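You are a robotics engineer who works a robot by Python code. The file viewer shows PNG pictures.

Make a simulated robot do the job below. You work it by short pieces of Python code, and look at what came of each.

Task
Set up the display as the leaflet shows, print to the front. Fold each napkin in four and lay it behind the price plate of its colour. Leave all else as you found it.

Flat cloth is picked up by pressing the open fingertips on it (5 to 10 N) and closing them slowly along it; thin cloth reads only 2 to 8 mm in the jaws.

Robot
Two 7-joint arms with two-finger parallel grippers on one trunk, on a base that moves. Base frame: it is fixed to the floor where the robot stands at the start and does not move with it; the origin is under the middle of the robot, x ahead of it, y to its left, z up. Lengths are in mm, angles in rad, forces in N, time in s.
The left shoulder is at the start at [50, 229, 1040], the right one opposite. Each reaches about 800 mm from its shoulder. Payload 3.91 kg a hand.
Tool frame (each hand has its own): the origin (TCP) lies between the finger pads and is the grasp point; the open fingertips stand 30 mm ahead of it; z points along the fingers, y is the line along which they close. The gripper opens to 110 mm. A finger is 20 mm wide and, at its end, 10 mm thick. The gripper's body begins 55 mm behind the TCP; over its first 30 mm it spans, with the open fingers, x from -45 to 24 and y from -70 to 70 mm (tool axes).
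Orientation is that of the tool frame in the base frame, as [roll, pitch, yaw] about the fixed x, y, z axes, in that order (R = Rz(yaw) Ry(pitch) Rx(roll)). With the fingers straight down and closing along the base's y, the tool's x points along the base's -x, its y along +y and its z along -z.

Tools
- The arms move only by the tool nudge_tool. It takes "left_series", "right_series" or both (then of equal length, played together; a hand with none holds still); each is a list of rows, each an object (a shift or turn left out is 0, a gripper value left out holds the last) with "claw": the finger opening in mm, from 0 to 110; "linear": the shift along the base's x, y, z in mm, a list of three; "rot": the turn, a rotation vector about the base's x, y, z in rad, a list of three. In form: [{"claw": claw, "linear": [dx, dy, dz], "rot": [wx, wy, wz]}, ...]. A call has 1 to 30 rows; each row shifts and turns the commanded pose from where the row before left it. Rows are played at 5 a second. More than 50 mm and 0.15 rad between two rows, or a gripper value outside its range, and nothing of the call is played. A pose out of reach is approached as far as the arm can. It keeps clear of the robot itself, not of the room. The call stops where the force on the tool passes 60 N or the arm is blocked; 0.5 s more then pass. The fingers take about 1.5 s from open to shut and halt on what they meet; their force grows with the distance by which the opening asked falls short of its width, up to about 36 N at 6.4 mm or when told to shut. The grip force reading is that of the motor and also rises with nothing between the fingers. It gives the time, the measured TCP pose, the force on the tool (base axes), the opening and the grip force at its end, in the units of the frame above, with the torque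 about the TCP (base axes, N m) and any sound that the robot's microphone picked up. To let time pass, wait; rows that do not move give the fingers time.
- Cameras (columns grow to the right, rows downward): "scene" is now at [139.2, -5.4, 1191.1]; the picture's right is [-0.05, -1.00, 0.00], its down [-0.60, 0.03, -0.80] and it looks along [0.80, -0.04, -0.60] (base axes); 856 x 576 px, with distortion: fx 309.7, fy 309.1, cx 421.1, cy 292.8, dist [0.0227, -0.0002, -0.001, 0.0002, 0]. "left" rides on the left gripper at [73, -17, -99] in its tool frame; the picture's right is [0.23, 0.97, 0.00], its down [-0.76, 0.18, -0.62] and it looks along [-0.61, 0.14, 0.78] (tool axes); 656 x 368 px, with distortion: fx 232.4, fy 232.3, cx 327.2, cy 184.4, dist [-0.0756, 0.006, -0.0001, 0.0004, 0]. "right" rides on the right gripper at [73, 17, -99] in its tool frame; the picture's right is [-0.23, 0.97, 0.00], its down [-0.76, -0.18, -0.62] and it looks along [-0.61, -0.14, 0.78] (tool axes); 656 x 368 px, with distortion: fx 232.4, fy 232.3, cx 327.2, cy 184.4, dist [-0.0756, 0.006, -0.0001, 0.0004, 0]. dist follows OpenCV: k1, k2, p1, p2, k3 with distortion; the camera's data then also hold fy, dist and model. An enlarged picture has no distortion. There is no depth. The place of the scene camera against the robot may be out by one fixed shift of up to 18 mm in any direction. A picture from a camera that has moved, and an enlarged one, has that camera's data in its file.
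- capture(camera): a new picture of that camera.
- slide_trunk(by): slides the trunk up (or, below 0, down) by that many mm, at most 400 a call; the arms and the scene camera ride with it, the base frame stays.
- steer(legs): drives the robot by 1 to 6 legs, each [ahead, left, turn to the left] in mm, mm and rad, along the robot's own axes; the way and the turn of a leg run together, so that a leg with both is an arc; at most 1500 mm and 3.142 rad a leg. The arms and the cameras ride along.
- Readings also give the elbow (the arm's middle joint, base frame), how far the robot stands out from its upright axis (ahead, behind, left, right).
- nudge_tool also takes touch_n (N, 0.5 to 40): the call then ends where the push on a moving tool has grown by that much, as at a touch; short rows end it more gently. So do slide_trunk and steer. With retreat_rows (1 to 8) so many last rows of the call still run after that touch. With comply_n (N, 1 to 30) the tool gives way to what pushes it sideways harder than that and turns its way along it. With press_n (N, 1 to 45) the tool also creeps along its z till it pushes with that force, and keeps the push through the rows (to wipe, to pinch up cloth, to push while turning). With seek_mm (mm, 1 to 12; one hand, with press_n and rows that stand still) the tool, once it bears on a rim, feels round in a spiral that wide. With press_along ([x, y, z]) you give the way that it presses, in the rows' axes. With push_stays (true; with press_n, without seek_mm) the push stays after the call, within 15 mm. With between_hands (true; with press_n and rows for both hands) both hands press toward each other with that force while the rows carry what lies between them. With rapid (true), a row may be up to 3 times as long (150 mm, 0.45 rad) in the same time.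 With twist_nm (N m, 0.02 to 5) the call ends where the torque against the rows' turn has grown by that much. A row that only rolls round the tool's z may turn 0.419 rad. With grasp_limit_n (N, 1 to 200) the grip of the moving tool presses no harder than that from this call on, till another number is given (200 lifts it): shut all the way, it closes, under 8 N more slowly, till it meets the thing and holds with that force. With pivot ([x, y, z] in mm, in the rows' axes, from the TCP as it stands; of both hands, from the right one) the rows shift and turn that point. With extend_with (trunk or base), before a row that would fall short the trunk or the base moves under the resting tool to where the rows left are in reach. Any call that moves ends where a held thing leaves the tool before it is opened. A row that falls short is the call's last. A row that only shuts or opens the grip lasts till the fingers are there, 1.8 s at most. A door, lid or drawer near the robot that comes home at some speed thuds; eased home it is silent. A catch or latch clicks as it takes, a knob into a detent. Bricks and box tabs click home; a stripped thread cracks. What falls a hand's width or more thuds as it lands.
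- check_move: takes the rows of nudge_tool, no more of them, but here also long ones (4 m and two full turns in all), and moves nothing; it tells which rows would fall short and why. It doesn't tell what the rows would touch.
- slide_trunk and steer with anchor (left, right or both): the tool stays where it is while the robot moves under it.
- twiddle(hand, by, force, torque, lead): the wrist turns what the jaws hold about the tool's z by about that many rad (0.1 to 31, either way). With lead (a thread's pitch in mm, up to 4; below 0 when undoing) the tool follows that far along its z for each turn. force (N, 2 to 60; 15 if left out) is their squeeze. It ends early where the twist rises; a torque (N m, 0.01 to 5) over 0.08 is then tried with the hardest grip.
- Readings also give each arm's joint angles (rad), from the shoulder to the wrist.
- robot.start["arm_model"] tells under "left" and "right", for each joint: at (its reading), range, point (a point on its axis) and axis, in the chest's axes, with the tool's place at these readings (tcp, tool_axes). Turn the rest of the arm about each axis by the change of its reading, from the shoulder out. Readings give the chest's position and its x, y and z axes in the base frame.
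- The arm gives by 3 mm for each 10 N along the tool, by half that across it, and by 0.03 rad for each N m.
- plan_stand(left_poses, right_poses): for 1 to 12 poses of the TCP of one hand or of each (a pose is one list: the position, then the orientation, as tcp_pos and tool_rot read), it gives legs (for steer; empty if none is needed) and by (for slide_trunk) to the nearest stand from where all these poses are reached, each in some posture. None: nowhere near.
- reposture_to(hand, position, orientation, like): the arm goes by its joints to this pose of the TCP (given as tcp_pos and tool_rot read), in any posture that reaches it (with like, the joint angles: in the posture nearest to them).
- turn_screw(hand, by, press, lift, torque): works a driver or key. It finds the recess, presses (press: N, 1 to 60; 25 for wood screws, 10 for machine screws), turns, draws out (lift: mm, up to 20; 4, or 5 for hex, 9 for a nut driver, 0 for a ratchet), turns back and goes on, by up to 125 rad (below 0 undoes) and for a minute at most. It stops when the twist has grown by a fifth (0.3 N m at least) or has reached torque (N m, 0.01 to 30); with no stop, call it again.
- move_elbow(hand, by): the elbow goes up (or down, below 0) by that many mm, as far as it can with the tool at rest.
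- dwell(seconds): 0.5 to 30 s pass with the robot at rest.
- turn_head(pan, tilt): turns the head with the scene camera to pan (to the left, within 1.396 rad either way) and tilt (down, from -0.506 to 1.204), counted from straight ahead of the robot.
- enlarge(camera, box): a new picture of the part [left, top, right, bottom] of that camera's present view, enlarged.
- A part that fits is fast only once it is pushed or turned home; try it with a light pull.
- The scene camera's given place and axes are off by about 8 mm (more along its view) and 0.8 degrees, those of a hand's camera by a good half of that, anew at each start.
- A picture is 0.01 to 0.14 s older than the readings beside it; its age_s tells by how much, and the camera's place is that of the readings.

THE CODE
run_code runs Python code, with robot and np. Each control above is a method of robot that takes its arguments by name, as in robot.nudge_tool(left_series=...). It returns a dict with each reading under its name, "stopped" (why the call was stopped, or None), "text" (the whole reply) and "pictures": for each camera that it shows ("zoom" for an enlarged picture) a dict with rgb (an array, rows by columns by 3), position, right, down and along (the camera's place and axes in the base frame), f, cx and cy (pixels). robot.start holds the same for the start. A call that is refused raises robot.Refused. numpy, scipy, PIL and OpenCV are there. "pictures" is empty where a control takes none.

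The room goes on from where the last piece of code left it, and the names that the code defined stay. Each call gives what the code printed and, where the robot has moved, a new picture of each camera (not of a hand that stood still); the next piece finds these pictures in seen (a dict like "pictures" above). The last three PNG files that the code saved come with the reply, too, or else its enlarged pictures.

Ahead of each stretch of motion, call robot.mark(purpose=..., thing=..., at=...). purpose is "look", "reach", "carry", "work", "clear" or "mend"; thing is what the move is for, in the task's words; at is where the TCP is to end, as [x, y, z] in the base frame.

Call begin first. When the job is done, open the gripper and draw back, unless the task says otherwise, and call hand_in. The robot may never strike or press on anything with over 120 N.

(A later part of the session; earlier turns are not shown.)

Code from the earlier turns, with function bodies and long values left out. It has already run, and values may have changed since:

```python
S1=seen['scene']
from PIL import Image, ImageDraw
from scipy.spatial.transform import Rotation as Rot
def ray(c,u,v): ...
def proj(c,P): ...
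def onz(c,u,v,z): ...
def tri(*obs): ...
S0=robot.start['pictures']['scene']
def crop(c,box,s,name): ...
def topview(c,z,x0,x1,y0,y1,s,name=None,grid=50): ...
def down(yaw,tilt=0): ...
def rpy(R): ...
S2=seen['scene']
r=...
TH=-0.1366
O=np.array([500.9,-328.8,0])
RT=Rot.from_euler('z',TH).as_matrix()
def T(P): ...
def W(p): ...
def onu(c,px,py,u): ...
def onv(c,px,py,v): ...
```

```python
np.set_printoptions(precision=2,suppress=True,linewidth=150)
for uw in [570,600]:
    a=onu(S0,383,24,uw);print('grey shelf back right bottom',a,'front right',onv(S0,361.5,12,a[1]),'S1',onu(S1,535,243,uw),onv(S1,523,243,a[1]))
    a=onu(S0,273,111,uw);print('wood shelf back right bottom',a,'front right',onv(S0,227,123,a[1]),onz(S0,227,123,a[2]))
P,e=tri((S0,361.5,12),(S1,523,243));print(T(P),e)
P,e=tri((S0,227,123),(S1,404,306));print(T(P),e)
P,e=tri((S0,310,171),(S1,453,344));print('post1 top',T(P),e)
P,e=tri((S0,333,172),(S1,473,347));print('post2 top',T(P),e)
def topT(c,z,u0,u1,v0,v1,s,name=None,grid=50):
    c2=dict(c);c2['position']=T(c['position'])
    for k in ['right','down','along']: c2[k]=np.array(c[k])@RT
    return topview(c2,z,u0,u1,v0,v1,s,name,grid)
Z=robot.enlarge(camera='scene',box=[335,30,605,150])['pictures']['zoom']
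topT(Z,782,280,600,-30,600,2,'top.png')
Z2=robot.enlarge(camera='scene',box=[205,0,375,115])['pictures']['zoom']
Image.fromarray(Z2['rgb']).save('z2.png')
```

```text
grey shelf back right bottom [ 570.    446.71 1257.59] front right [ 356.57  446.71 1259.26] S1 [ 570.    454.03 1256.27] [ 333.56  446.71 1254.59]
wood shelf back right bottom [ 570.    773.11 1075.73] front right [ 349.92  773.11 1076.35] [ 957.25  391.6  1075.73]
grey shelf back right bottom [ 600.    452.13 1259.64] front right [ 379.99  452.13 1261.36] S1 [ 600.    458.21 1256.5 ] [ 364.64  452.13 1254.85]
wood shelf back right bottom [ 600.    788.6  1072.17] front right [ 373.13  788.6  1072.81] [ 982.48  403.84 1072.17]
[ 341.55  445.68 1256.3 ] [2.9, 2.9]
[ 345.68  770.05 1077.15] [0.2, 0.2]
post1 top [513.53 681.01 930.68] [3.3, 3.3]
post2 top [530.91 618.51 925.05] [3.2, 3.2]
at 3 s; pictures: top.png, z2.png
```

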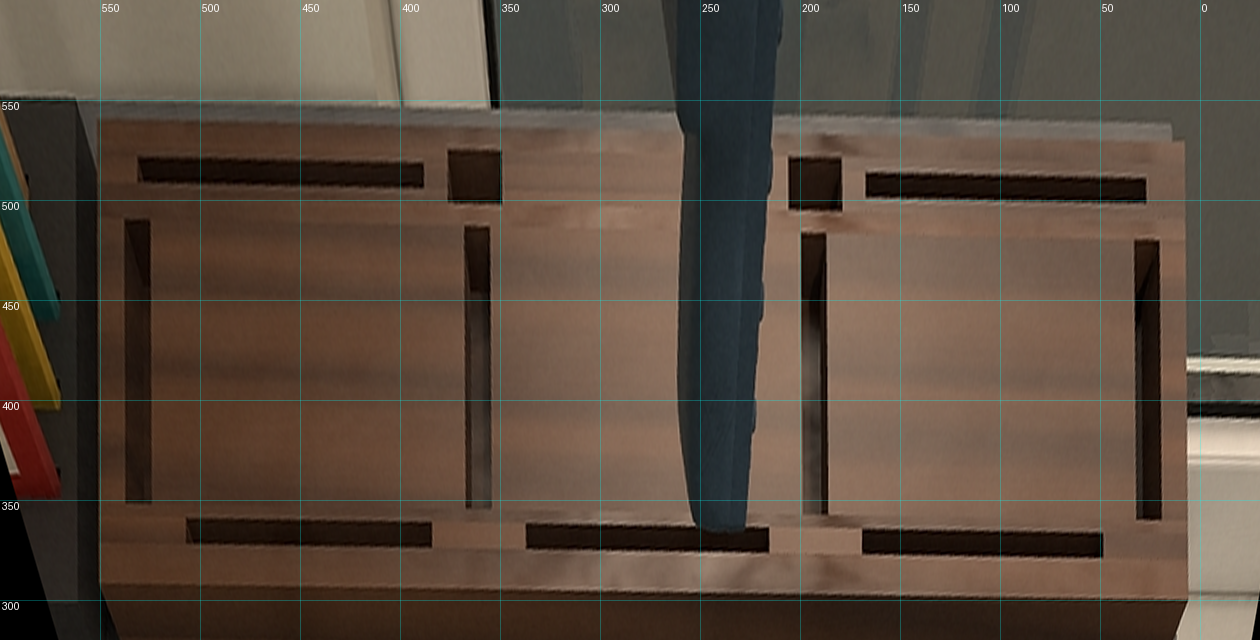

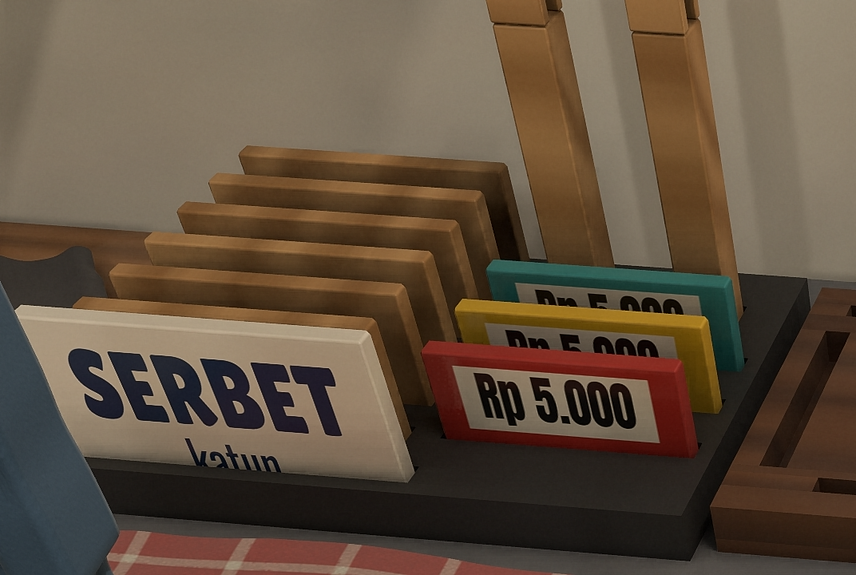

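```python
from scipy.optimize import least_squares
AM=robot.start['arm_model']
def fk(hand,q,full=False):
    m=AM[hand];R=np.eye(3);t=np.zeros(3);pts=[]
    for i in range(7):
        p=np.array(m['point'][i]);a=np.array(m['axis'][i]);a=a/np.linalg.norm(a)
        pts.append(R@p+t)
        Ri=Rot.from_rotvec(a*(q[i]-m['at'][i])).as_matrix()
        t=R@(p-Ri@p)+t;R=R@Ri
    Rt=R@Rot.from_matrix(np.array(m['tool_axes']).T).as_matrix();P=R@np.array(m['tcp'])+t
    return (P,Rt,np.array(pts)) if full else (P,Rt)
def ik(hand,P,R,q0,w=0.3):
    lo,hi=np.array(AM[hand]['range']).T
    def f(q):
        p,r=fk(hand,q);return np.r_[p-P,200*Rot.from_matrix(r@R.T).as_rotvec(),w*(q-q0)]
    s=least_squares(f,np.clip(q0,lo+.05,hi-.05),bounds=(lo+.03,hi-.03),max_nfev=60)
    return s.x,np.linalg.norm(s.fun[:6])
# tool orientation in table frame: cam = direction angle of tool x (0: away from robot, pi: to the front, +pi/2: left, -pi/2: right); lean about tool y
def ori(cam,lean=0):
    # lean>0: wrist leans toward the camera side (tool x)
    R=Rot.from_euler('z',cam).as_matrix()@Rot.from_euler('y',lean).as_matrix()@np.diag([1,-1,-1.])
    return R
def chest(st,p,R):
    u,v,h,z=st;Rc=Rot.from_euler('z',h).as_matrix()
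    return Rc.T@(np.array(p,float)-[u,v,z]),Rc.T@R
qL=np.array(AM['left']['at'])
pi=np.pi
tasks=[('post1',[515,681,915],ori(-pi/2)),('post2',[515,618,915],ori(-pi/2)),('holeL',[512,363,915],ori(-pi/2)),('holeR',[509,193,915],ori(-3*pi/2)),
('sign',[335,780,860],ori(-pi/2,.3)),('signP',[510,278,960],ori(-pi/2,.3)),('wallback',[520,780,830],ori(-pi/2,.3)),('sideL',[420,531,830],ori(-pi,.3)),('sideR',[410,27,830],ori(-pi,.3)),('backL',[514,460,830],ori(-3*pi/2,.3)),('backR',[506,98,830],ori(-pi/2,.3))]
for st in [(-215,480,-1.05,1040),(-215,250,-1.05,1040),(-215,480,-1.3,1040)]:
    print(st)
    for n,p,R in tasks:
        P,Rc=chest(st,p,R);q0=qL.copy()
        best=None
        for q7 in [-2.5,-1,0.5,2]:
            q0[6]=q7;q,e=ik('left',P,Rc,q0)
            if best is None or e<best[1]-.5: best=(q,e)
        q,e=best;pts=fk('left',q,True)[2]
        print(' ',n,q,round(e,1),'elbow',(Rot.from_euler('z',st[2]).as_matrix()@pts[3]+[st[0],st[1],st[3]]).round())
```

```text
(-215, 480, -1.05, 1040)
  post1 [ 1.47  1.88 -1.3   1.19 -1.61  1.75 -1.21] 0.0 elbow [ 231.  766. 1053.]
  post2 [ 2.04  1.79 -1.67  1.27 -1.78  1.88 -1.07] 0.0 elbow [ 254.  739. 1017.]
  holeL [ 2.02  1.2  -2.02  1.1  -1.42  1.62 -0.66] 0.0 elbow [ 313.  588. 1087.]
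  holeR [ 1.71  0.49 -1.97  0.13 -1.23  1.64  2.25] 5.2 elbow [ 260.  371. 1073.]
  sign [ 1.9   2.5  -1.58  1.97 -2.03  1.98 -1.17] 0.0 elbow [ 71. 845. 963.]
  signP [ 1.85  0.61 -2.06  0.33 -1.42  1.87 -0.88] 0.0 elbow [ 278.  409. 1102.]
  wallback [ 1.81  1.93 -1.76  1.1  -1.96  1.63 -1.35] 0.0 elbow [ 223.  773. 1015.]
  sideL [ 1.91  2.01 -1.88  2.03 -1.96  1.49 -2.06] 0.0 elbow [206. 786. 996.]
  sideR [ 1.54  0.13 -1.81  0.13 -1.6   1.32 -2.05] 12.2 elbow [ 180.  292. 1025.]
  backL [-0.72  2.4  -0.71  1.31 -2.69 -0.88 -1.8 ] 0.0 elbow [ 276.  525. 1195.]
  backR [ 1.56  0.31 -1.92  0.13 -1.44  1.49 -0.72] 73.2 elbow [ 225.  329. 1029.]
(-215, 250, -1.05, 1040)
  post1 [ 1.02  1.76 -0.93  0.13 -1.66  1.65 -2.12] 10.0 elbow [ 260.  500. 1073.]
  post2 [ 1.59  1.88 -1.21  0.65 -1.88  1.79 -1.79] 0.0 elbow [ 232.  536. 1046.]
  holeL [ 2.05  1.76 -1.71  1.3  -1.75  1.87 -1.  ] 0.0 elbow [ 260.  502. 1020.]
  holeR [ 2.05  1.39 -1.95  1.24 -1.52  1.69  2.45] 0.0 elbow [ 305.  410. 1068.]
  sign [ 1.31  2.54 -1.73  1.25 -1.57  1.28 -1.79] 0.0 elbow [  58.  622. 1099.]
  signP [ 2.47  1.4  -2.3   1.23 -1.72  1.98 -0.8 ] 0.0 elbow [ 297.  426. 1083.]
  wallback [ 1.76  1.79 -1.94  0.13 -1.65  1.24 -2.14] 30.1 elbow [ 252.  513. 1024.]
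  sideL [ 1.82  2.47 -1.65  1.79 -1.85  1.4  -2.78] 0.0 elbow [ 78. 618. 981.]
  sideR [ 1.83  1.1  -2.01  1.6  -1.76  1.35 -1.56] 0.0 elbow [ 317.  319. 1072.]
  backL [-0.28  2.07 -1.25  1.09 -2.83 -1.1  -2.1 ] 0.0 elbow [ 273.  424. 1166.]
  backR [ 1.77  0.92 -2.12  0.86 -1.4   1.6  -0.63] 0.0 elbow [ 313.  265. 1069.]
(-215, 480, -1.3, 1040)
  post1 [ 1.63  2.2  -1.33  1.15 -1.72  1.82 -1.35] 0.0 elbow [ 226.  725. 1035.]
  post2 [ 1.74  2.14 -1.36  1.27 -1.77  1.87 -1.18] 0.0 elbow [ 242.  709. 1019.]
  holeL [ 2.06  1.66 -1.78  1.28 -1.69  1.82 -0.66] 0.0 elbow [ 317.  580. 1033.]
  holeR [ 1.94  1.11 -2.    0.79 -1.39  1.62  2.52] 0.0 elbow [ 318.  425. 1087.]
  sign [ 0.24  2.54 -2.01  1.88 -0.49  0.48 -1.78] 0.0 elbow [ 186.  608. 1275.]
  signP [ 2.11  1.18 -2.07  0.87 -1.61  1.94 -0.67] 0.0 elbow [ 321.  452. 1101.]
  wallback [ 1.51  2.22 -1.7   1.02 -1.75  1.47 -1.45] 0.0 elbow [ 222.  728. 1048.]
  sideL [ 1.86  2.44 -1.72  2.06 -1.99  1.53 -2.23] 0.0 elbow [169. 757. 973.]
  sideR [ 1.71  0.73 -2.04  0.83 -1.54  1.31 -1.73] 0.0 elbow [ 269.  311. 1065.]
  backL [-0.4   2.25 -1.2   1.38 -2.61 -0.9  -1.96] 0.0 elbow [ 284.  487. 1202.]
  backR [ 1.55  0.61 -1.88  0.13 -1.47  1.6  -0.77] 38.6 elbow [ 247.  282. 1028.]
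at 3 s; pictures: none, as the robot has not moved
```

```python
import os,glob
print(sorted(glob.glob('*'))[:40])
im=Image.open('002_zoom.png');print(im.info)
def zoom(cam,box): return robot.enlarge(camera=cam,box=[int(b) for b in box])['pictures']['zoom']
A2={}
A2['baseL']=zoom('scene',[340,40,484,137])
A2['baseR']=zoom('scene',[460,45,604,142])
A2['rack']=zoom('scene',[212,15,362,116])
```

```text
['a.png', 'b.png', 'now.json', 'pics', 'printed.txt', 'top.png', 'z2.png']
Traceback (most recent call last):
  File "code14", line 4, in <module>
    im=Image.open('002_zoom.png');print(im.info)
FileNotFoundError: [Errno 2] No such file or directory: '002_zoom.png'
at 3 s; pictures: none, as the robot has not moved
```

```python
print(sorted(glob.glob('pics/*')))
im=Image.open(sorted(glob.glob('pics/002*'))[0]);print(im.info)
def zoom(cam,box): return robot.enlarge(camera=cam,box=[int(b) for b in box])['pictures']['zoom']
A2={}
A2['baseL']=zoom('scene',[340,40,484,137])
A2['baseR']=zoom('scene',[460,45,604,142])
A2['rack']=zoom('scene',[212,15,362,116])
```

```text
['pics/000_left.json', 'pics/000_left.png', 'pics/000_right.json', 'pics/000_right.png', 'pics/000_scene.json', 'pics/000_scene.png', 'pics/001_left.json', 'pics/001_left.png', 'pics/001_right.json', 'pics/001_right.png', 'pics/001_scene.json', 'pics/001_scene.png', 'pics/002_zoom.json', 'pics/002_zoom.png', 'pics/003_zoom.json', 'pics/003_zoom.png', 'pics/004_zoom.json', 'pics/004_zoom.png', 'pics/005_zoom.json', 'pics/005_zoom.png', 'pics/006_zoom.json', 'pics/006_zoom.png', 'pics/007_zoom.json', 'pics/007_zoom.png', 'pics/009_left.json', 'pics/009_left.png', 'pics/009_right.json', 'pics/009_right.png', 'pics/009_scene.json', 'pics/009_scene.png', 'pics/010_zoom.json', 'pics/010_zoom.png', 'pics/011_zoom.json',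 'pics/011_zoom.png', 'pics/012_zoom.json', 'pics/012_zoom.png', 'pics/013_zoom.json', 'pics/013_zoom.png', 'pics/014_zoom.json', 'pics/014_zoom.png', 'pics/015_zoom.json', 'pics/015_zoom.png', 'pics/016_zoom.json', 'pics/016_zoom.png', 'pics/026_left.json', 'pics/026_left.png', 'pics/026_right.json', 'pics/026_right.png', 'pics/026_scene.json', 'pics/026_scene.png', 'pics/028_left.json', 'pics/028_left.png', 'pics/028_right.json', 'pics/028_right.png', 'pics/028_scene.json', 'pics/028_scene.png', 'pics/044_left.json', 'pics/044_left.png', 'pics/044_right.json', 'pics/044_right.png', 'pics/044_scene.json', 'pics/044_scene.png', 'pics/045_zoom.json', 'pics/045_zoom.png', 'pics/046_zoom.json', 'pics/046_zoom.png']
Traceback (most recent call last):
  File "code15", line 3, in <module>
    im=Image.open(sorted(glob.glob('pics/002*'))[0]);print(im.info)
PIL.UnidentifiedImageError: cannot identify image file 'pics/002_zoom.json'
at 3 s; pictures: none, as the robot has not moved
```

```python
import json
print(open('pics/002_zoom.json').read())
def load(n):
    c=json.load(open('pics/%s.json'%n));c={k:(np.array(v) if isinstance(v,list) else v) for k,v in c.items()};c['rgb']=np.array(Image.open('pics/%s.png'%n).convert('RGB'));return c
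def zoom(cam,box): return robot.enlarge(camera=cam,box=[int(b) for b in box])['pictures']['zoom']
A2={}
A2['baseL']=zoom('scene',[340,40,484,137])
A2['baseR']=zoom('scene',[460,45,604,142])
A2['rack']=zoom('scene',[212,15,362,116])
```

```text
{"position": [139.2, -5.4, 1191.1], "right": [-0.0499, -0.9988, 0.0], "down": [-0.5955, 0.0297, -0.8028], "along": [0.8018, -0.0401, -0.5963], "f": 1373.6, "cx": 1003.5, "cy": 630.5, "age_s": 0.05}
at 3 s; pictures: 047_zoom.png, 048_zoom.png, 049_zoom.png
```

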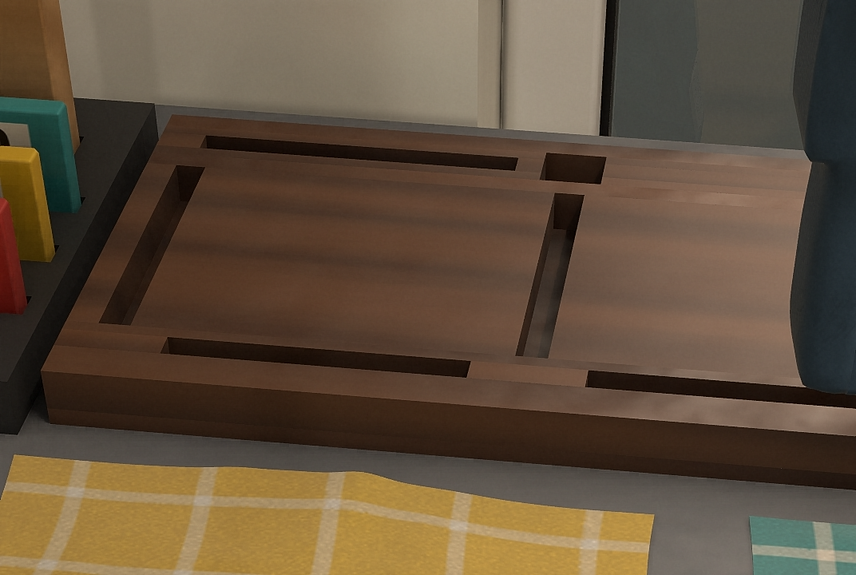

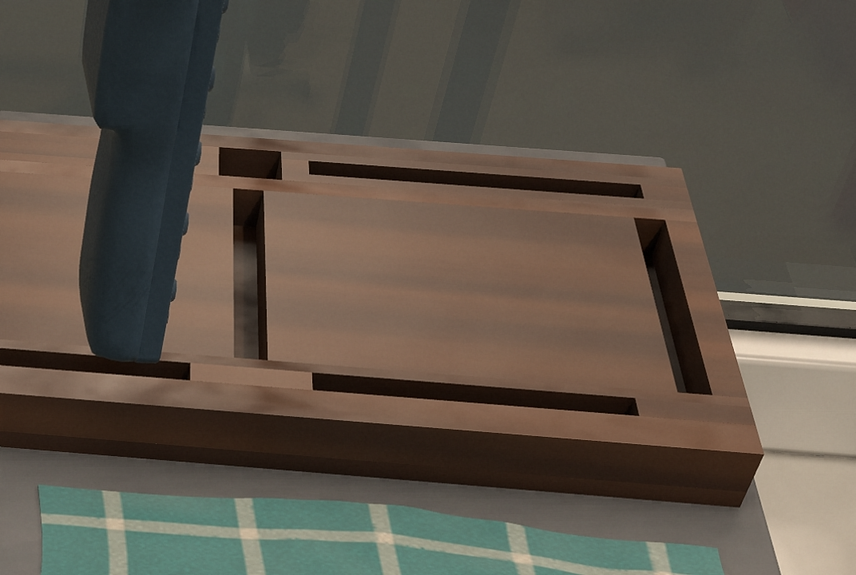

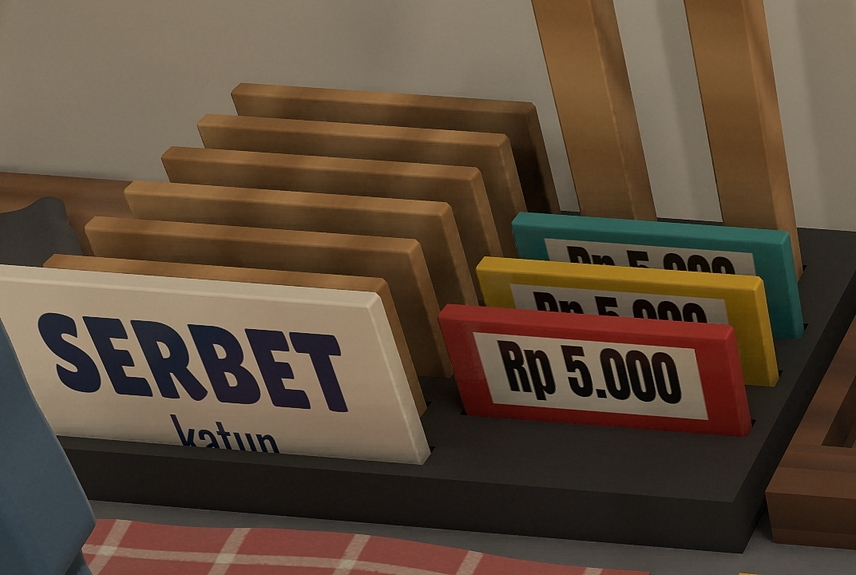

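```python
LAST=[robot.start]
def keep(r):
    LAST[0]=r;return r
def show(r,h='left'):
    print('t',r['time_s'],'stopped',r['stopped'],'| T',T(r[h+'_tcp_pos']).round(1),'rot',r[h+'_tool_rot'],'F',(np.array(r[h+'_wrist_force'])@RT).round(1),'M',(np.array(r[h+'_ft_torque'])@RT).round(2),'w',r[h+'_width'],'g',r[h+'_gripper_force'])
    print('   q',r[h+'_joint angles'],'elbow',T(r[h+'_elbow']).round(),'chest',T(r['chest position']).round(1))
    for l in r['text'].split('\n'):
        if not any(l.startswith(k) for k in ['time_s','left_','right_','trunk travel','robot x','stands out','chest','head pan']): print('   >',l)
def base_now():
    r=LAST[0];ax=np.array(r['chest axes']);return np.array(r['robot x, y, heading'],float)
def leg_to(u,v,hrel,b=None):
    x,y,h=base_now() if b is None else b
    P=W([u,v,0])[:2]-[x,y];c,s=np.cos(h),np.sin(h);d=np.array([c*P[0]+s*P[1],-s*P[0]+c*P[1]]);th=TH+hrel-h
    if abs(th)>1e-3:
        V=np.array([[np.sin(th),-(1-np.cos(th))],[1-np.cos(th),np.sin(th)]])/th;d=np.linalg.solve(V,d)
    return [float(d[0]),float(d[1]),float(th)]
leg=leg_to(-228,370,-1.1,[0,0,0]);print(leg)
robot.mark(purpose='reach',thing='posts of the display',at=list(W([190,120,997])))
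r=keep(robot.steer(legs=[leg]));print(r['text'])
r=keep(robot.turn_head(pan=1.2,tilt=0.6));show(r)
```

```text
[240.30471653133006, 261.00228781983054, -1.2366000000000001]
time_s: 6.2
left_tcp_pos: [696.1, -219.8, 996.7]
left_tool_rot: [3.133, 0.006, 1.914]
left_wrist_force: [-0.1, -0.2, -0.1]
left_ft_torque: [0.02, -0.02, 0.0]
left_width: 110.0
left_gripper_force: 0.0
left_joint angles: [2.138, 0.988, -1.778, 1.939, -1.196, 1.716, -2.197]
left_elbow: [846.1, 35.0, 1137.1]
right_tcp_pos: [361.2, -345.4, 1038.1]
right_tool_rot: [-3.14, -0.011, 1.918]
right_wrist_force: [-0.2, -0.2, -0.1]
right_ft_torque: [0.02, -0.02, 0.0]
right_width: 110.0
right_gripper_force: 0.1
right_joint angles: [2.112, 0.569, -1.641, 1.758, -1.072, 1.709, -1.934]
right_elbow: [66.0, -324.0, 1178.9]
trunk travel left (down, up): [-260.0, 243.0]
robot x, y, heading: [323.4, 71.2, -1.223]
stands out: [450.0, 300.0, 540.0, 440.0]
chest position: [326.9, 71.5, 1040.4]
chest axes: [[0.3386, -0.9409, -0.0003], [0.9409, 0.3386, -0.0003], [0.0003, -0.0002, 1.0]]
head pan, tilt: [0.002, 0.998]
cut short: leg 1
t 8.0 stopped None | T [178.4 135.7 996.8] rot [3.134, 0.007, 1.916] F [-0.2 -0.3 -0.2] M [ 0.04 -0.01  0.  ] w 110.0 g 0.0
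   q [2.138, 0.988, -1.778, 1.941, -1.196, 1.714, -2.197] elbow [ 292.  408. 1137.] chest [-227.6  373.  1040.4]
at 8 s; pictures: scene, right, left
```

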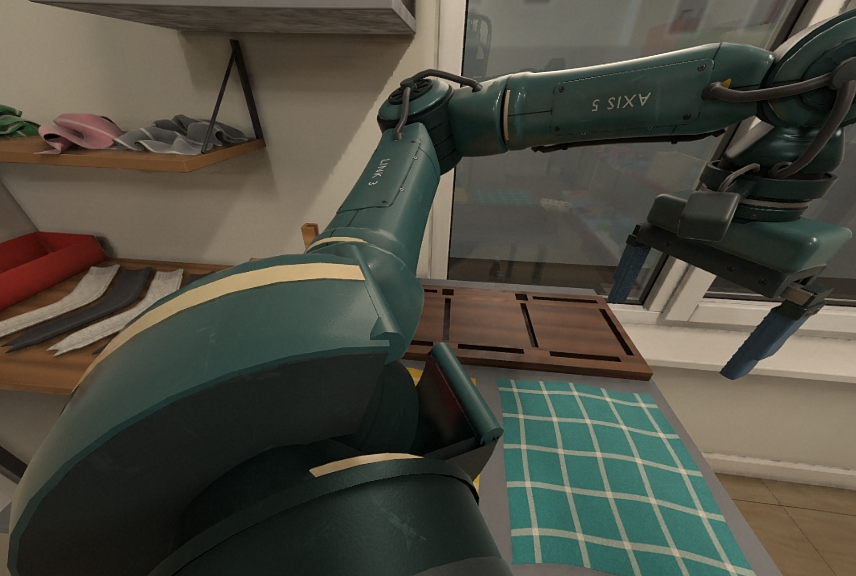

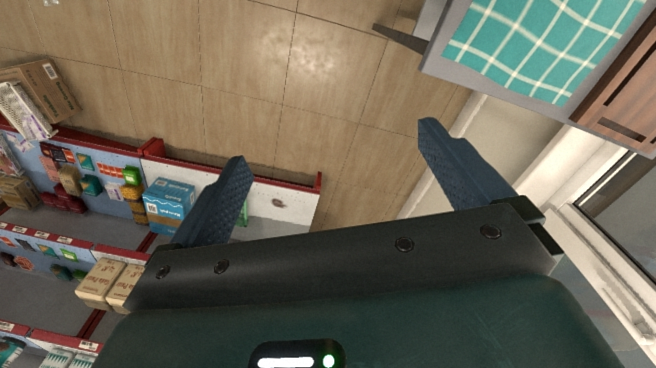

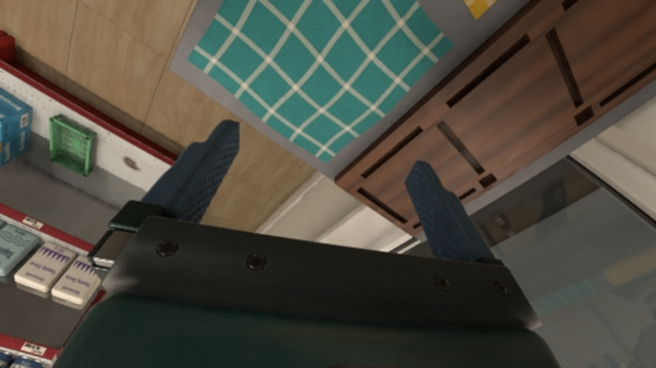

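```python
S3=seen['scene'];L3=seen['left'];R3=seen['right']
A3={}
A3['s']=zoom('scene',[410,255,660,405])
A3['l']=zoom('left',[325,0,656,240])
A3['r']=zoom('right',[500,0,656,170])
```

```text
at 8 s; pictures: 053_zoom.png, 054_zoom.png, 055_zoom.png
```

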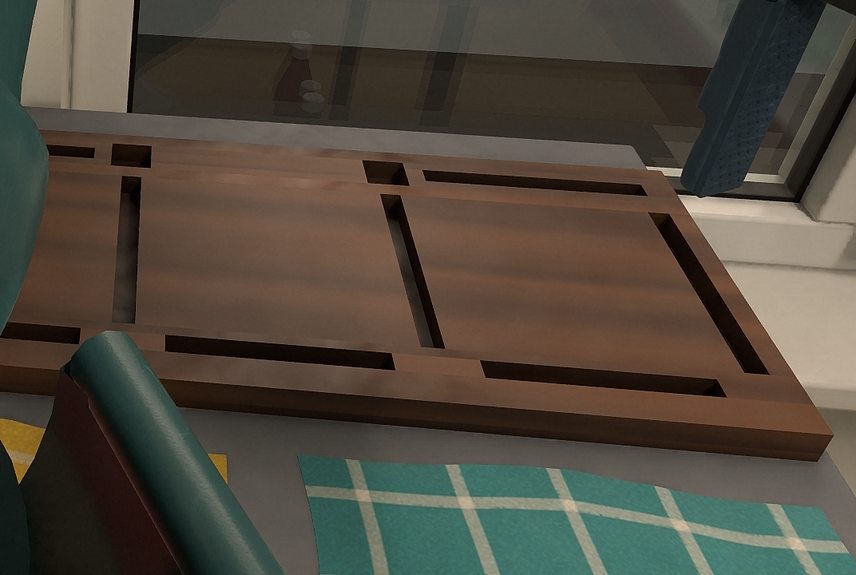

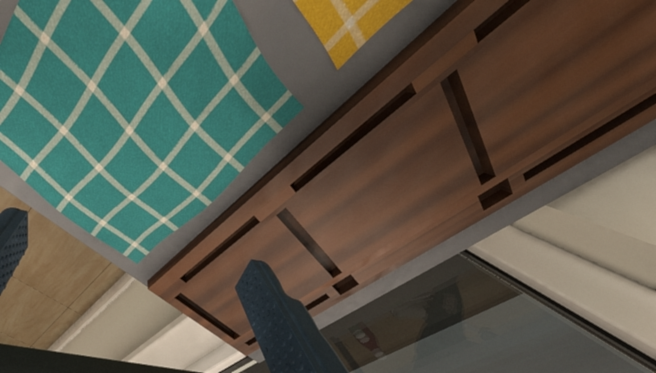

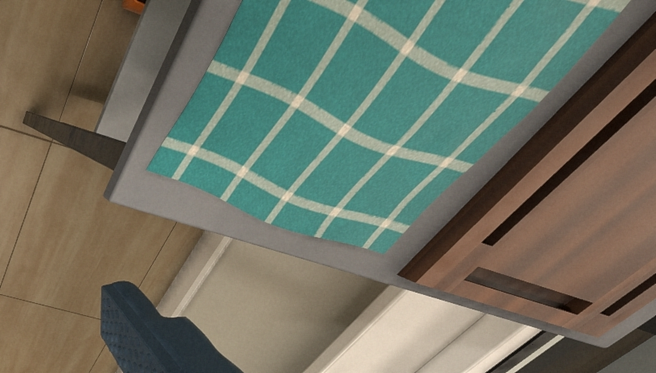

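```python
from scipy.ndimage import map_coordinates, gaussian_filter
def camT(c):
    "camera in table frame: position, R (columns right, down, along)"
    Rm=np.stack([c['right'],c['down'],c['along']],1).astype(float);Rm=Rot.from_matrix(Rm).as_matrix()
    return T(c['position']),RT.T@Rm
def fix(c,e):
    "picture with mount error e (shift mm, rotvec; camera axes), in the table frame"
    p,Rm=camT(c);c2=dict(c);c2['position']=p+Rm@e[:3];Rn=Rm@Rot.from_rotvec(e[3:]).as_matrix()
    c2['right'],c2['down'],c2['along']=Rn.T;return c2
def pj(c,P):
    P=np.atleast_2d(np.array(P,float))-c['position'];w=P@c['along'];a=P@c['right']/w;b=P@c['down']/w
    if c.get('dist') is not None:
        k1,k2,p1,p2,k3=c['dist'];r2=a*a+b*b;q=1+k1*r2+k2*r2*r2
        a,b=a*q+2*p1*a*b+p2*(r2+2*a*a),b*q+p1*(r2+2*b*b)+2*p2*a*b
    return np.stack([a*c['f']+c['cx'],b*c.get('fy',c['f'])+c['cy']],1)
BN=['u0','v0','phi','z','p','Lw','w','a','b','c','s','Lp','f','HL','HD','ph','pp']
B0=np.array([420,279,0,784,168,142,13,-6,90,181,27,122,-91,272,115,84,168.])
def rects(B):
    u0,v0,phi,z,p,Lw,w,a,b,c,s,Lp,f,HL,HD,ph,pp=B
    d=dict(side0=(a,1.5*p,Lw,w),side1=(a,.5*p,Lw,w),side2=(a,-.5*p,Lw,w),side3=(a,-1.5*p,Lw,w),backL=(b,c,w,Lw),backR=(b,-c,w,Lw),holeL=(b,ph,s,s),holeR=(b,-ph,s,s),priceL=(f,pp,w,Lp),priceM=(f,0,w,Lp),priceR=(f,-pp,w,Lp),outer=(0,0,2*HD,2*HL))
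    out={};cs,sn=np.cos(phi),np.sin(phi)
    for k,(x,y,dx,dy) in d.items():
        out[k]={n:np.array([u0+cs*(x+i*dx/2)-sn*(y+j*dy/2),v0+sn*(x+i*dx/2)+cs*(y+j*dy/2),z]) for n,(i,j) in dict(FL=(-1,1),FR=(-1,-1),BR=(1,-1),BL=(1,1)).items()}
    return out
clicks=[(A2['baseL'],dict(outer=dict(FL=(42,371),BL=(173,115)),backL=dict(BL=(206,136),FL=(200,148),BR=(518,158),FR=(516,171)),holeL=dict(BL=(544,153),BR=(606,157),FL=(540,180),FR=(601,184)),side0=dict(BL=(178,166),BR=(205,167),FL=(99,323),FR=(130,325)),side1=dict(BL=(555,193),BR=(584,195),FL=(516,356),FR=(547,358)),priceL=dict(BL=(168,338),FL=(162,353),BR=(470,361),FR=(467,377)),priceM=dict(BL=(588,371),FL=(586,387)))),
(A2['baseR'],dict(outer=dict(BR=(681,168),FR=(763,455)),holeR=dict(BL=(219,148),BR=(281,152),FL=(219,175),FR=(282,180)),backR=dict(BL=(309,161),FL=(309,174),BR=(641,185),FR=(644,198)),side2=dict(BL=(233,189),BR=(263,191),FL=(234,358),FR=(267,360)),side3=dict(BL=(634,218),BR=(666,220),FL=(678,392),FR=(712,395)),priceR=dict(BL=(312,373),FL=(313,390),BR=(635,398),FR=(639,416)),priceM=dict(BR=(190,363),FR=(190,380)))),
(A3['s'],dict(holeL=dict(BL=(112,144),BR=(151,146),FL=(111,165),FR=(151,168)),holeR=dict(BL=(363,160),BR=(403,163),FL=(367,182),FR=(409,186)),backR=dict(BL=(423,170),FL=(427,181),BR=(641,184),FR=(648,196)),side1=dict(BL=(121,176),BR=(141,178),FL=(112,322),FR=(135,324)),side2=dict(BL=(381,194),BR=(400,195),FL=(421,347),FR=(444,349)),side3=dict(BL=(649,212),BR=(668,213),FL=(746,373),FR=(769,375)),priceM=dict(BL=(165,335),FL=(165,351),BR=(392,353),FR=(396,370)),priceR=dict(BL=(481,361),FL=(485,377),BR=(718,380),FR=(727,397)),outer=dict(BR=(660,170),FR=(833,435))))]
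def res0(x):
    B=x[:17];e=x[17:];R_=rects(B);out=[]
    for c,d in clicks:
        cf=fix(c,e)
        for k,dd in d.items():
            for n,px in dd.items(): out+=list(pj(cf,R_[k][n])[0]-px)
    return np.r_[out,e[:3]/6,e[3:]/0.01]
s=least_squares(res0,np.r_[B0,np.zeros(6)],x_scale='jac');B=s.x[:17];ES=s.x[17:]
print(dict(zip(BN,B.round(3))),ES[:3],ES[3:]*1000,np.std(s.fun))
def overlay(cf,segs,name,s=1,col=(0,255,0)):
    im=Image.fromarray(cf['rgb']);im=im.resize((im.width*s,im.height*s),Image.BICUBIC);d=ImageDraw.Draw(im)
    for a,b in segs:
        P=np.linspace(a,b,8)
        if ((P-cf['position'])@cf['along']).min()<20: continue
        p=(pj(cf,P)+.5)*s-.5
        if np.abs(p).max()<5000: d.line([tuple(q) for q in p],fill=col)
    im.save(name)
def bsegs(B,keys=None):
    return [(r[a],r[b]) for k,r in rects(B).items() if keys is None or k in keys for a,b in [('FL','FR'),('FR','BR'),('BR','BL'),('BL','FL')]]
overlay(fix(load('016_zoom'),ES),bsegs(B),'a.png');overlay(fix(A3['l'],np.zeros(6)),bsegs(B),'b.png',2);overlay(fix(A3['r'],np.zeros(6)),bsegs(B),'c.png')
```

```text
{'u0': np.float64(416.937), 'v0': np.float64(275.95), 'phi': np.float64(0.01), 'z': np.float64(785.568), 'p': np.float64(167.248), 'Lw': np.float64(140.993), 'w': np.float64(12.409), 'a': np.float64(-5.078), 'b': np.float64(90.182), 'c': np.float64(180.367), 's': np.float64(26.804), 'Lp': np.float64(120.912), 'f': np.float64(-88.698), 'HL': np.float64(269.987), 'HD': np.float64(115.326), 'ph': np.float64(84.715), 'pp': np.float64(167.243)} [-0.04 -0.68  1.6 ] [ 1.45  7.17 -9.04] 0.5060262640660983
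at 8 s; pictures: a.png, b.png, c.png
```

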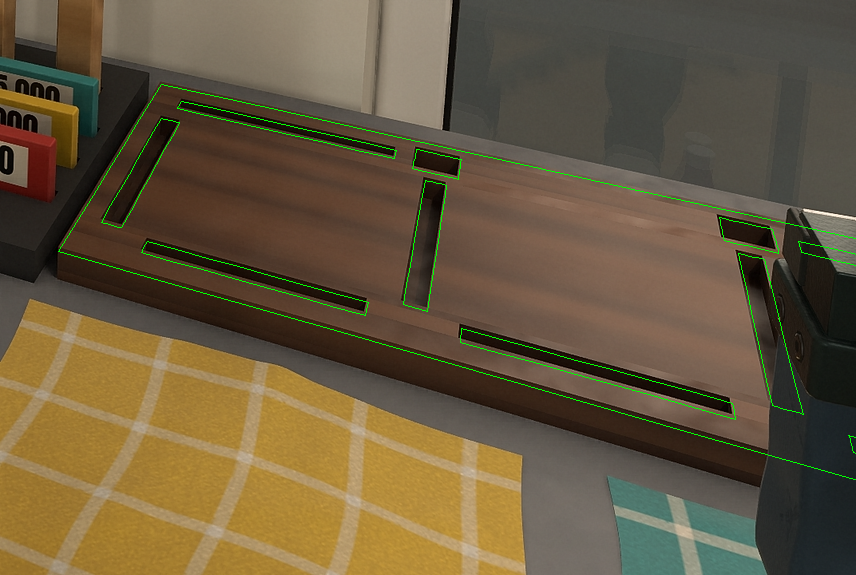

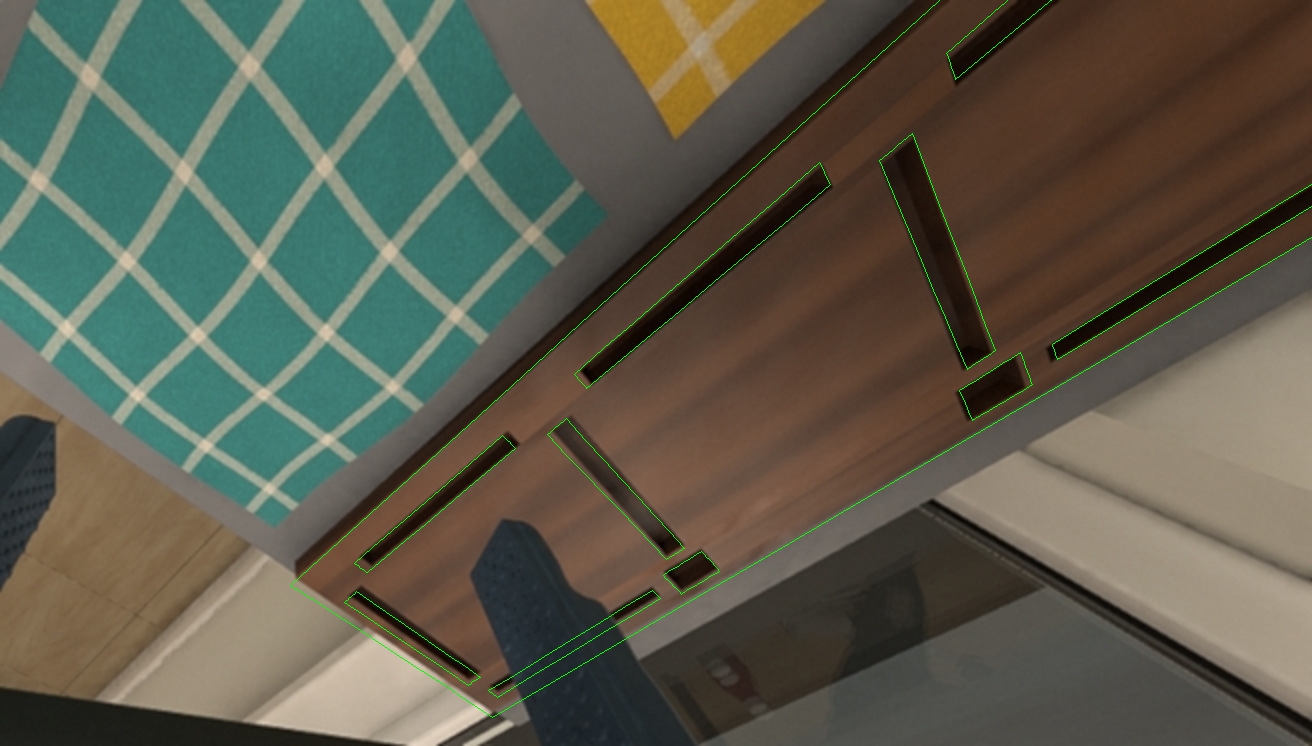

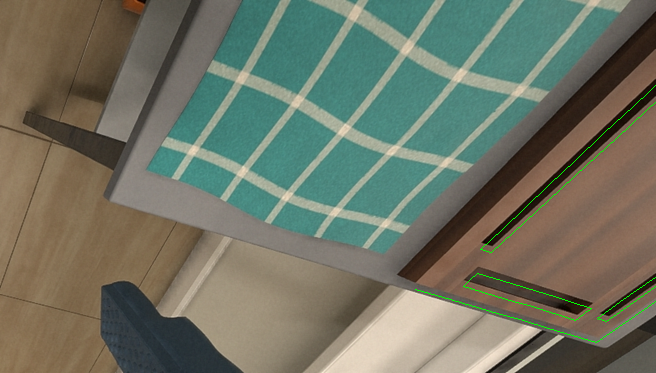

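```python
def on(cf,px,ax,val):
    o,d=ray(cf,*px);return o+d*(val-o[ax])/d[ax]
cA=fix(load('002_zoom'),ES);cB=fix(load('015_zoom'),ES);cC=fix(A2['rack'],ES);cD=fix(A2['baseL'],ES)
RB=rects(B)
print('base FL bottom',on(cD,(49,423),0,RB['outer']['FL'][0]),RB['outer']['FL'])
print('base FR bottom',on(fix(A2['baseR'],ES),(740,506),0,RB['outer']['FR'][0]),on(fix(A3['s'],ES),(819,461),0,RB['outer']['FR'][0]))
ZT=759.5
for c,b,t in [(cC,(742,552),(733,502)),(cB,(580,565),(581,527)),(cA,(622,490),(618,461))]:
    p=on(c,b,2,ZT);print('rack FR',p,on(c,t,0,p[0]))
ZR=785.5
print('rack BR',on(cD,(155,103),2,ZR),on(cB,(720,305),2,ZR),on(cA,(720,294),2,ZR),'FL',on(cA,(121,436),2,ZR))
for n,c,b,ts in [('red',cC,(738,435),[(439,317),(723,336),(466,414)]),('red',cB,(595,463),[(380,342),(596,391)]),('yel',cC,(766,386),[(476,268),(755,289)]),('teal',cC,(793,339),[(512,223),(783,243)]),('sign',cA,(404,442),[(119,345),(385,358)]),('sign',cC,(419,464),[(368,307)])]:
    p=on(c,b,2,ZR);print(n,p,[on(c,t,0,p[0]).round(1) for t in ts])
for i,(a,b,c) in enumerate([((43,267),(168,334),(123,266)),((84,228),(200,312),(158,242)),((124,192),(231,289),(192,219)),((161,157),(258,268),(223,198)),((197,123),(285,249),(252,179)),((231,93),(309,230),(280,160))]):
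    print('wall',i,tri((cC,*a),(cA,*b),(cB,*c)))
print('post1',tri((cA,488,93),(cB,504,53)),tri((cA,531,95),(cB,545,57)),tri((cA,501,157),(cB,502,121)))
print('post2',tri((cA,589,96),(cB,612,70)),tri((cA,632,99),(cB,657,74)),tri((cA,599,160),(cB,609,140)))
print('post2 BR bottom',on(cC,(803,268),2,ZR),on(cD,(79,140),2,ZR))
c3=fix(S3,ES);c0=fix(S0,ES);c1=fix(S1,ES)
print('wood shelf FR bottom',tri((c0,227,123),(c1,404,306),(c3,186,172)),'BR',tri((c0,273,111),(c3,265,147)))
print('grey shelf BR',tri((c0,383,24),(c3,415,34),(c1,535,243)))
print('table BR',tri((fix(A2['baseR'],ES),664,158),(fix(A3['s'],ES),632,146)))
```

```text
base FL bottom [299.   545.65 765.95] [299.   544.81 785.57]
base FR bottom [304.23   4.58 766.14] [304.23   4.08 766.46]
rack FR [301.52 560.74 759.5 ] [301.52 560.43 779.26]
rack FR [301.78 559.23 759.5 ] [301.78 559.34 778.89]
rack FR [299.38 559.82 759.5 ] [299.38 559.11 779.66]
rack BR [540.25 558.14 785.5 ] [543.85 560.07 785.5 ] [538.51 557.44 785.5 ] FL [287.25 860.85 785.5 ]
red [341.95 568.57 785.5 ] [array([341.9, 684.7, 820.7]), array([341.9, 567.1, 822. ]), array([341.9, 685.7, 784.8])]
red [346.15 568.32 785.5 ] [array([346.2, 687.7, 819.9]), array([346.2, 569. , 823.4])]
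yel [384.87 568.51 785.5 ] [array([384.9, 684.9, 821.5]), array([384.9, 566.1, 821.7])]
teal [428.63 568.39 785.5 ] [array([428.6, 685. , 821.5]), array([428.6, 566.2, 821.8])]
sign [298.21 689.49 785.5 ] [array([298.2, 847.7, 840.4]), array([298.2, 686.7, 840.5])]
sign [297.79 688.8  785.5 ] [array([297.8, 688.5, 841.4])]
wall 0 (array([341.46, 848.01, 827.9 ]), [0.5, 0.2, 0.7])
wall 1 (array([376.59, 847.91, 828.04]), [0.4, 0.9, 0.7])
wall 2 (array([415.97, 849.94, 826.87]), [0.6, 0.7, 0.7])
wall 3 (array([448.86, 848.43, 828.36]), [0.3, 0.7, 0.8])
wall 4 (array([480.18, 845.65, 830.15]), [0.6, 1.0, 0.4])
wall 5 (array([517.71, 847.14, 829.54]), [0.2, 0.7, 0.6])
post1 (array([485.14, 678.31, 938.62]), [0.3, 0.3]) (array([526.89, 668.2 , 926.13]), [0.2, 0.2]) (array([482.05, 677.12, 898.61]), [0.1, 0.1])
post2 (array([492.88, 614.87, 936.67]), [0.0, 0.0]) (array([535.44, 601.45, 923.79]), [0.2, 0.2]) (array([487.81, 613.38, 897.08]), [0.3, 0.3])
post2 BR bottom [497.7  582.11 785.5 ] [497.35 582.46 785.5 ]
wood shelf FR bottom (array([ 350.17,  767.45, 1074.82]), [3.3, 4.3, 1.3]) BR (array([ 624.46,  797.77, 1064.73]), [1.1, 1.1])
grey shelf BR (array([ 632.57,  457.32, 1261.61]), [1.0, 1.3, 0.6])
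table BR (array([597.18,  -1.29, 765.01]), [0.2, 0.2])
at 8 s; pictures: none, as the robot has not moved
```

```python
from scipy.spatial.transform import Slerp
ZT=766.2;ZR=785.6
def pose(h='left',r=None):
    r=r or LAST[0]
    return T(r[h+'_tcp_pos']),RT.T@Rot.from_euler('xyz',r[h+'_tool_rot']).as_matrix()
def camlean(R):
    return round(float(np.arctan2(R[1,1],R[0,1])+pi/2),4),R[:,2].round(4)
def rv(Ra,Rb): return Rot.from_matrix(Rb@Ra.T).as_rotvec()
def plan(wps,h='left',step=40,rstep=0.14,round_=0.8,start=None,n=None,ease=True):
    """wps: list of (p,R[,claw]) in the table frame; rounded corners, eased; returns poses"""
    p0,R0=start[:2] if start else pose(h);c0=start[2] if start and len(start)>2 else LAST[0][h+'_width']
    Ps=[np.array(p0,float)];Rs=[R0];Cs=[c0]
    for w in wps:
        Ps.append(np.array(w[0],float));Rs.append(Rs[-1] if w[1] is None else w[1]);Cs.append(w[2] if len(w)>2 and w[2] is not None else Cs[-1])
    seg=[max(np.linalg.norm(Ps[i+1]-Ps[i])/step,np.linalg.norm(rv(Rs[i],Rs[i+1]))/rstep,1e-3) for i in range(len(wps))]
    S=np.r_[0,np.cumsum(seg)];L=S[-1];sl=Slerp(S,Rot.from_matrix(np.array(Rs)));Ps=np.array(Ps)
    e=min(1.5,L/2) if ease else 0
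    N=n or max(1,int(np.ceil(L+e)))
    t=np.linspace(0,1,401);ef=e/(L+e) if e else 1e-6
    vel=np.clip(np.minimum(t,1-t)/ef,0,1)+1e-6;cum=np.r_[0,np.cumsum((vel[1:]+vel[:-1])/2)];cum/=cum[-1]
    out=[]
    for k in range(1,N+1):
        s=np.interp(k/N,t,cum)*L;hw=min(round_,s,L-s);ss=np.clip(s+np.linspace(-hw,hw,9),0,L)
        p=np.array([np.interp(ss,S,Ps[:,j]).mean() for j in range(3)])
        out.append((p,sl(ss).mean().as_matrix(),float(np.interp(s,S,Cs))))
    return (np.array(p0,float),R0),out
def torows(st,out,claw):
    p,R=st;rows=[]
    for q,Q,c in out:
        row=dict(linear=[float(x) for x in RT@(q-p)],rot=[float(x) for x in RT@rv(R,Q)])
        if claw: row['claw']=float(np.clip(c,0,110))
        rows.append(row);p,R=q,Q
    return rows
def mk(wps,h='left',**k):
    claw=any(len(w)>2 and w[2] is not None for w in wps)
    return torows(*plan(wps,h,**k),claw)
def check(wps,h='left',**k):
    rows=mk(wps,h,**k);print(len(rows),'rows',robot.check_move(**{h+'_series':rows[:30]})['text'])
def run(rows,h='left',quiet=False,**kw):
    for i in range(0,len(rows),30):
        r=keep(robot.nudge_tool(**{h+'_series':rows[i:i+30]},**kw))
        if r['stopped']: break
    if not quiet: show(r,h)
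    return r
def go(wps,h='left',kw={},quiet=False,**k): return run(mk(wps,h,**k),h,quiet,**kw)
def mark(purpose,thing,p): robot.mark(purpose=purpose,thing=thing,at=[float(x) for x in W(p)])
PHI=0.010
def ori(cam,lean=0):
    return Rot.from_euler('z',cam+PHI).as_matrix()@Rot.from_euler('y',lean).as_matrix()@np.diag([1,-1,-1.])
print(pose(),camlean(pose()[1]),ori(-pi/2,.3))
wp=[([330,330,980],ori(-2.7),85),([484,520,955],ori(-pi/2),60)]
check(wp);check(wp+[([484,595,915],None,60)]);check(wp+[([484,660,915],None,60)])
```

```text
(array([178.39, 135.66, 996.8 ]), array([[-0.46,  0.89,  0.01],
       [ 0.89,  0.46, -0.  ],
       [-0.01,  0.01, -1.  ]])) (2.0527, array([ 0.01, -0.  , -1.  ])) [[ 0.01 -1.   -0.  ]
 [-0.96 -0.01  0.3 ]
 [-0.3   0.   -0.96]]
21 rows every row is in reach
23 rows every row is in reach
25 rows every row is in reach
at 8 s; pictures: scene
```

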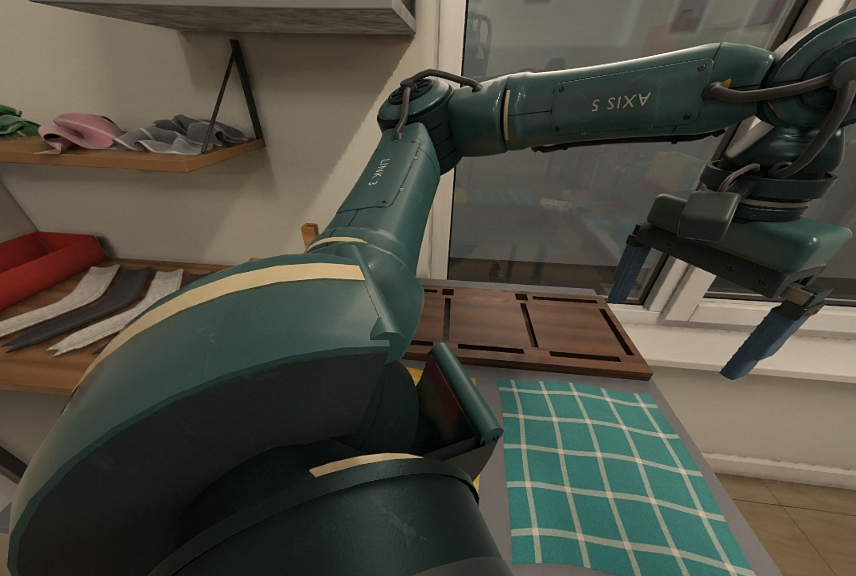

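```python
mark('reach','first post',[484,595,915])
r=go([([330,330,980],ori(-2.7),85),([484,510,945],ori(-pi/2),60)])
```

```text
t 13.4 stopped None | T [483.  509.3 944.8] rot [3.139, 0.0, -1.7] F [ 0.1 -0.1  0. ] M [0.01 0.01 0.  ] w 61.1 g 0.0
   q [1.265, 1.922, -1.103, 1.356, -1.504, 1.77, -1.009] elbow [ 223.  647. 1075.] chest [-227.6  373.  1039.1]
   > left joints allow a turn about the tool's z of: [1.92, -4.014]
at 13 s; pictures: scene, left
```

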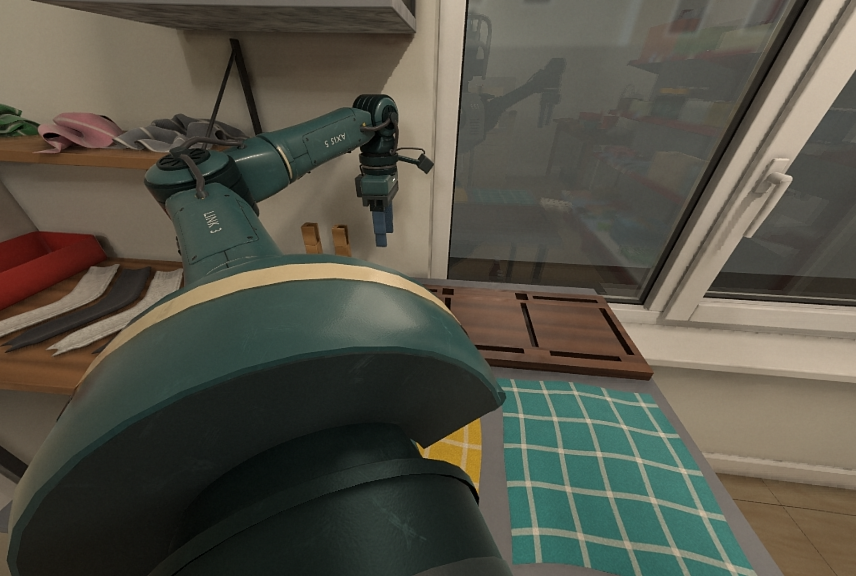

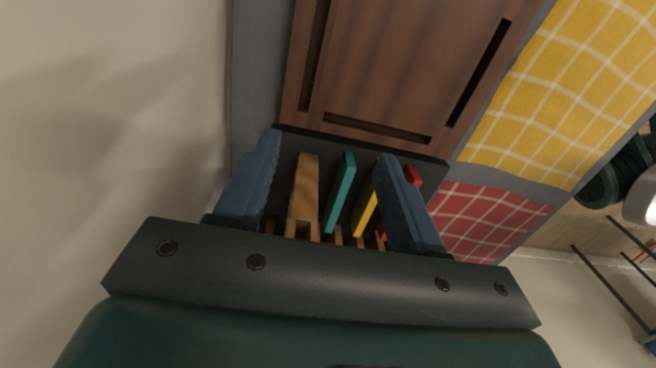

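```python
L4=seen['left'];S4=seen['scene'];r4=LAST[0]
A4={}
A4['l']=zoom('left',[240,0,540,168])
A4['l2']=zoom('left',[250,115,480,245])
A4['s']=zoom('scene',[285,165,435,265])
```

```text
at 13 s; pictures: 062_zoom.png, 063_zoom.png, 064_zoom.png
```

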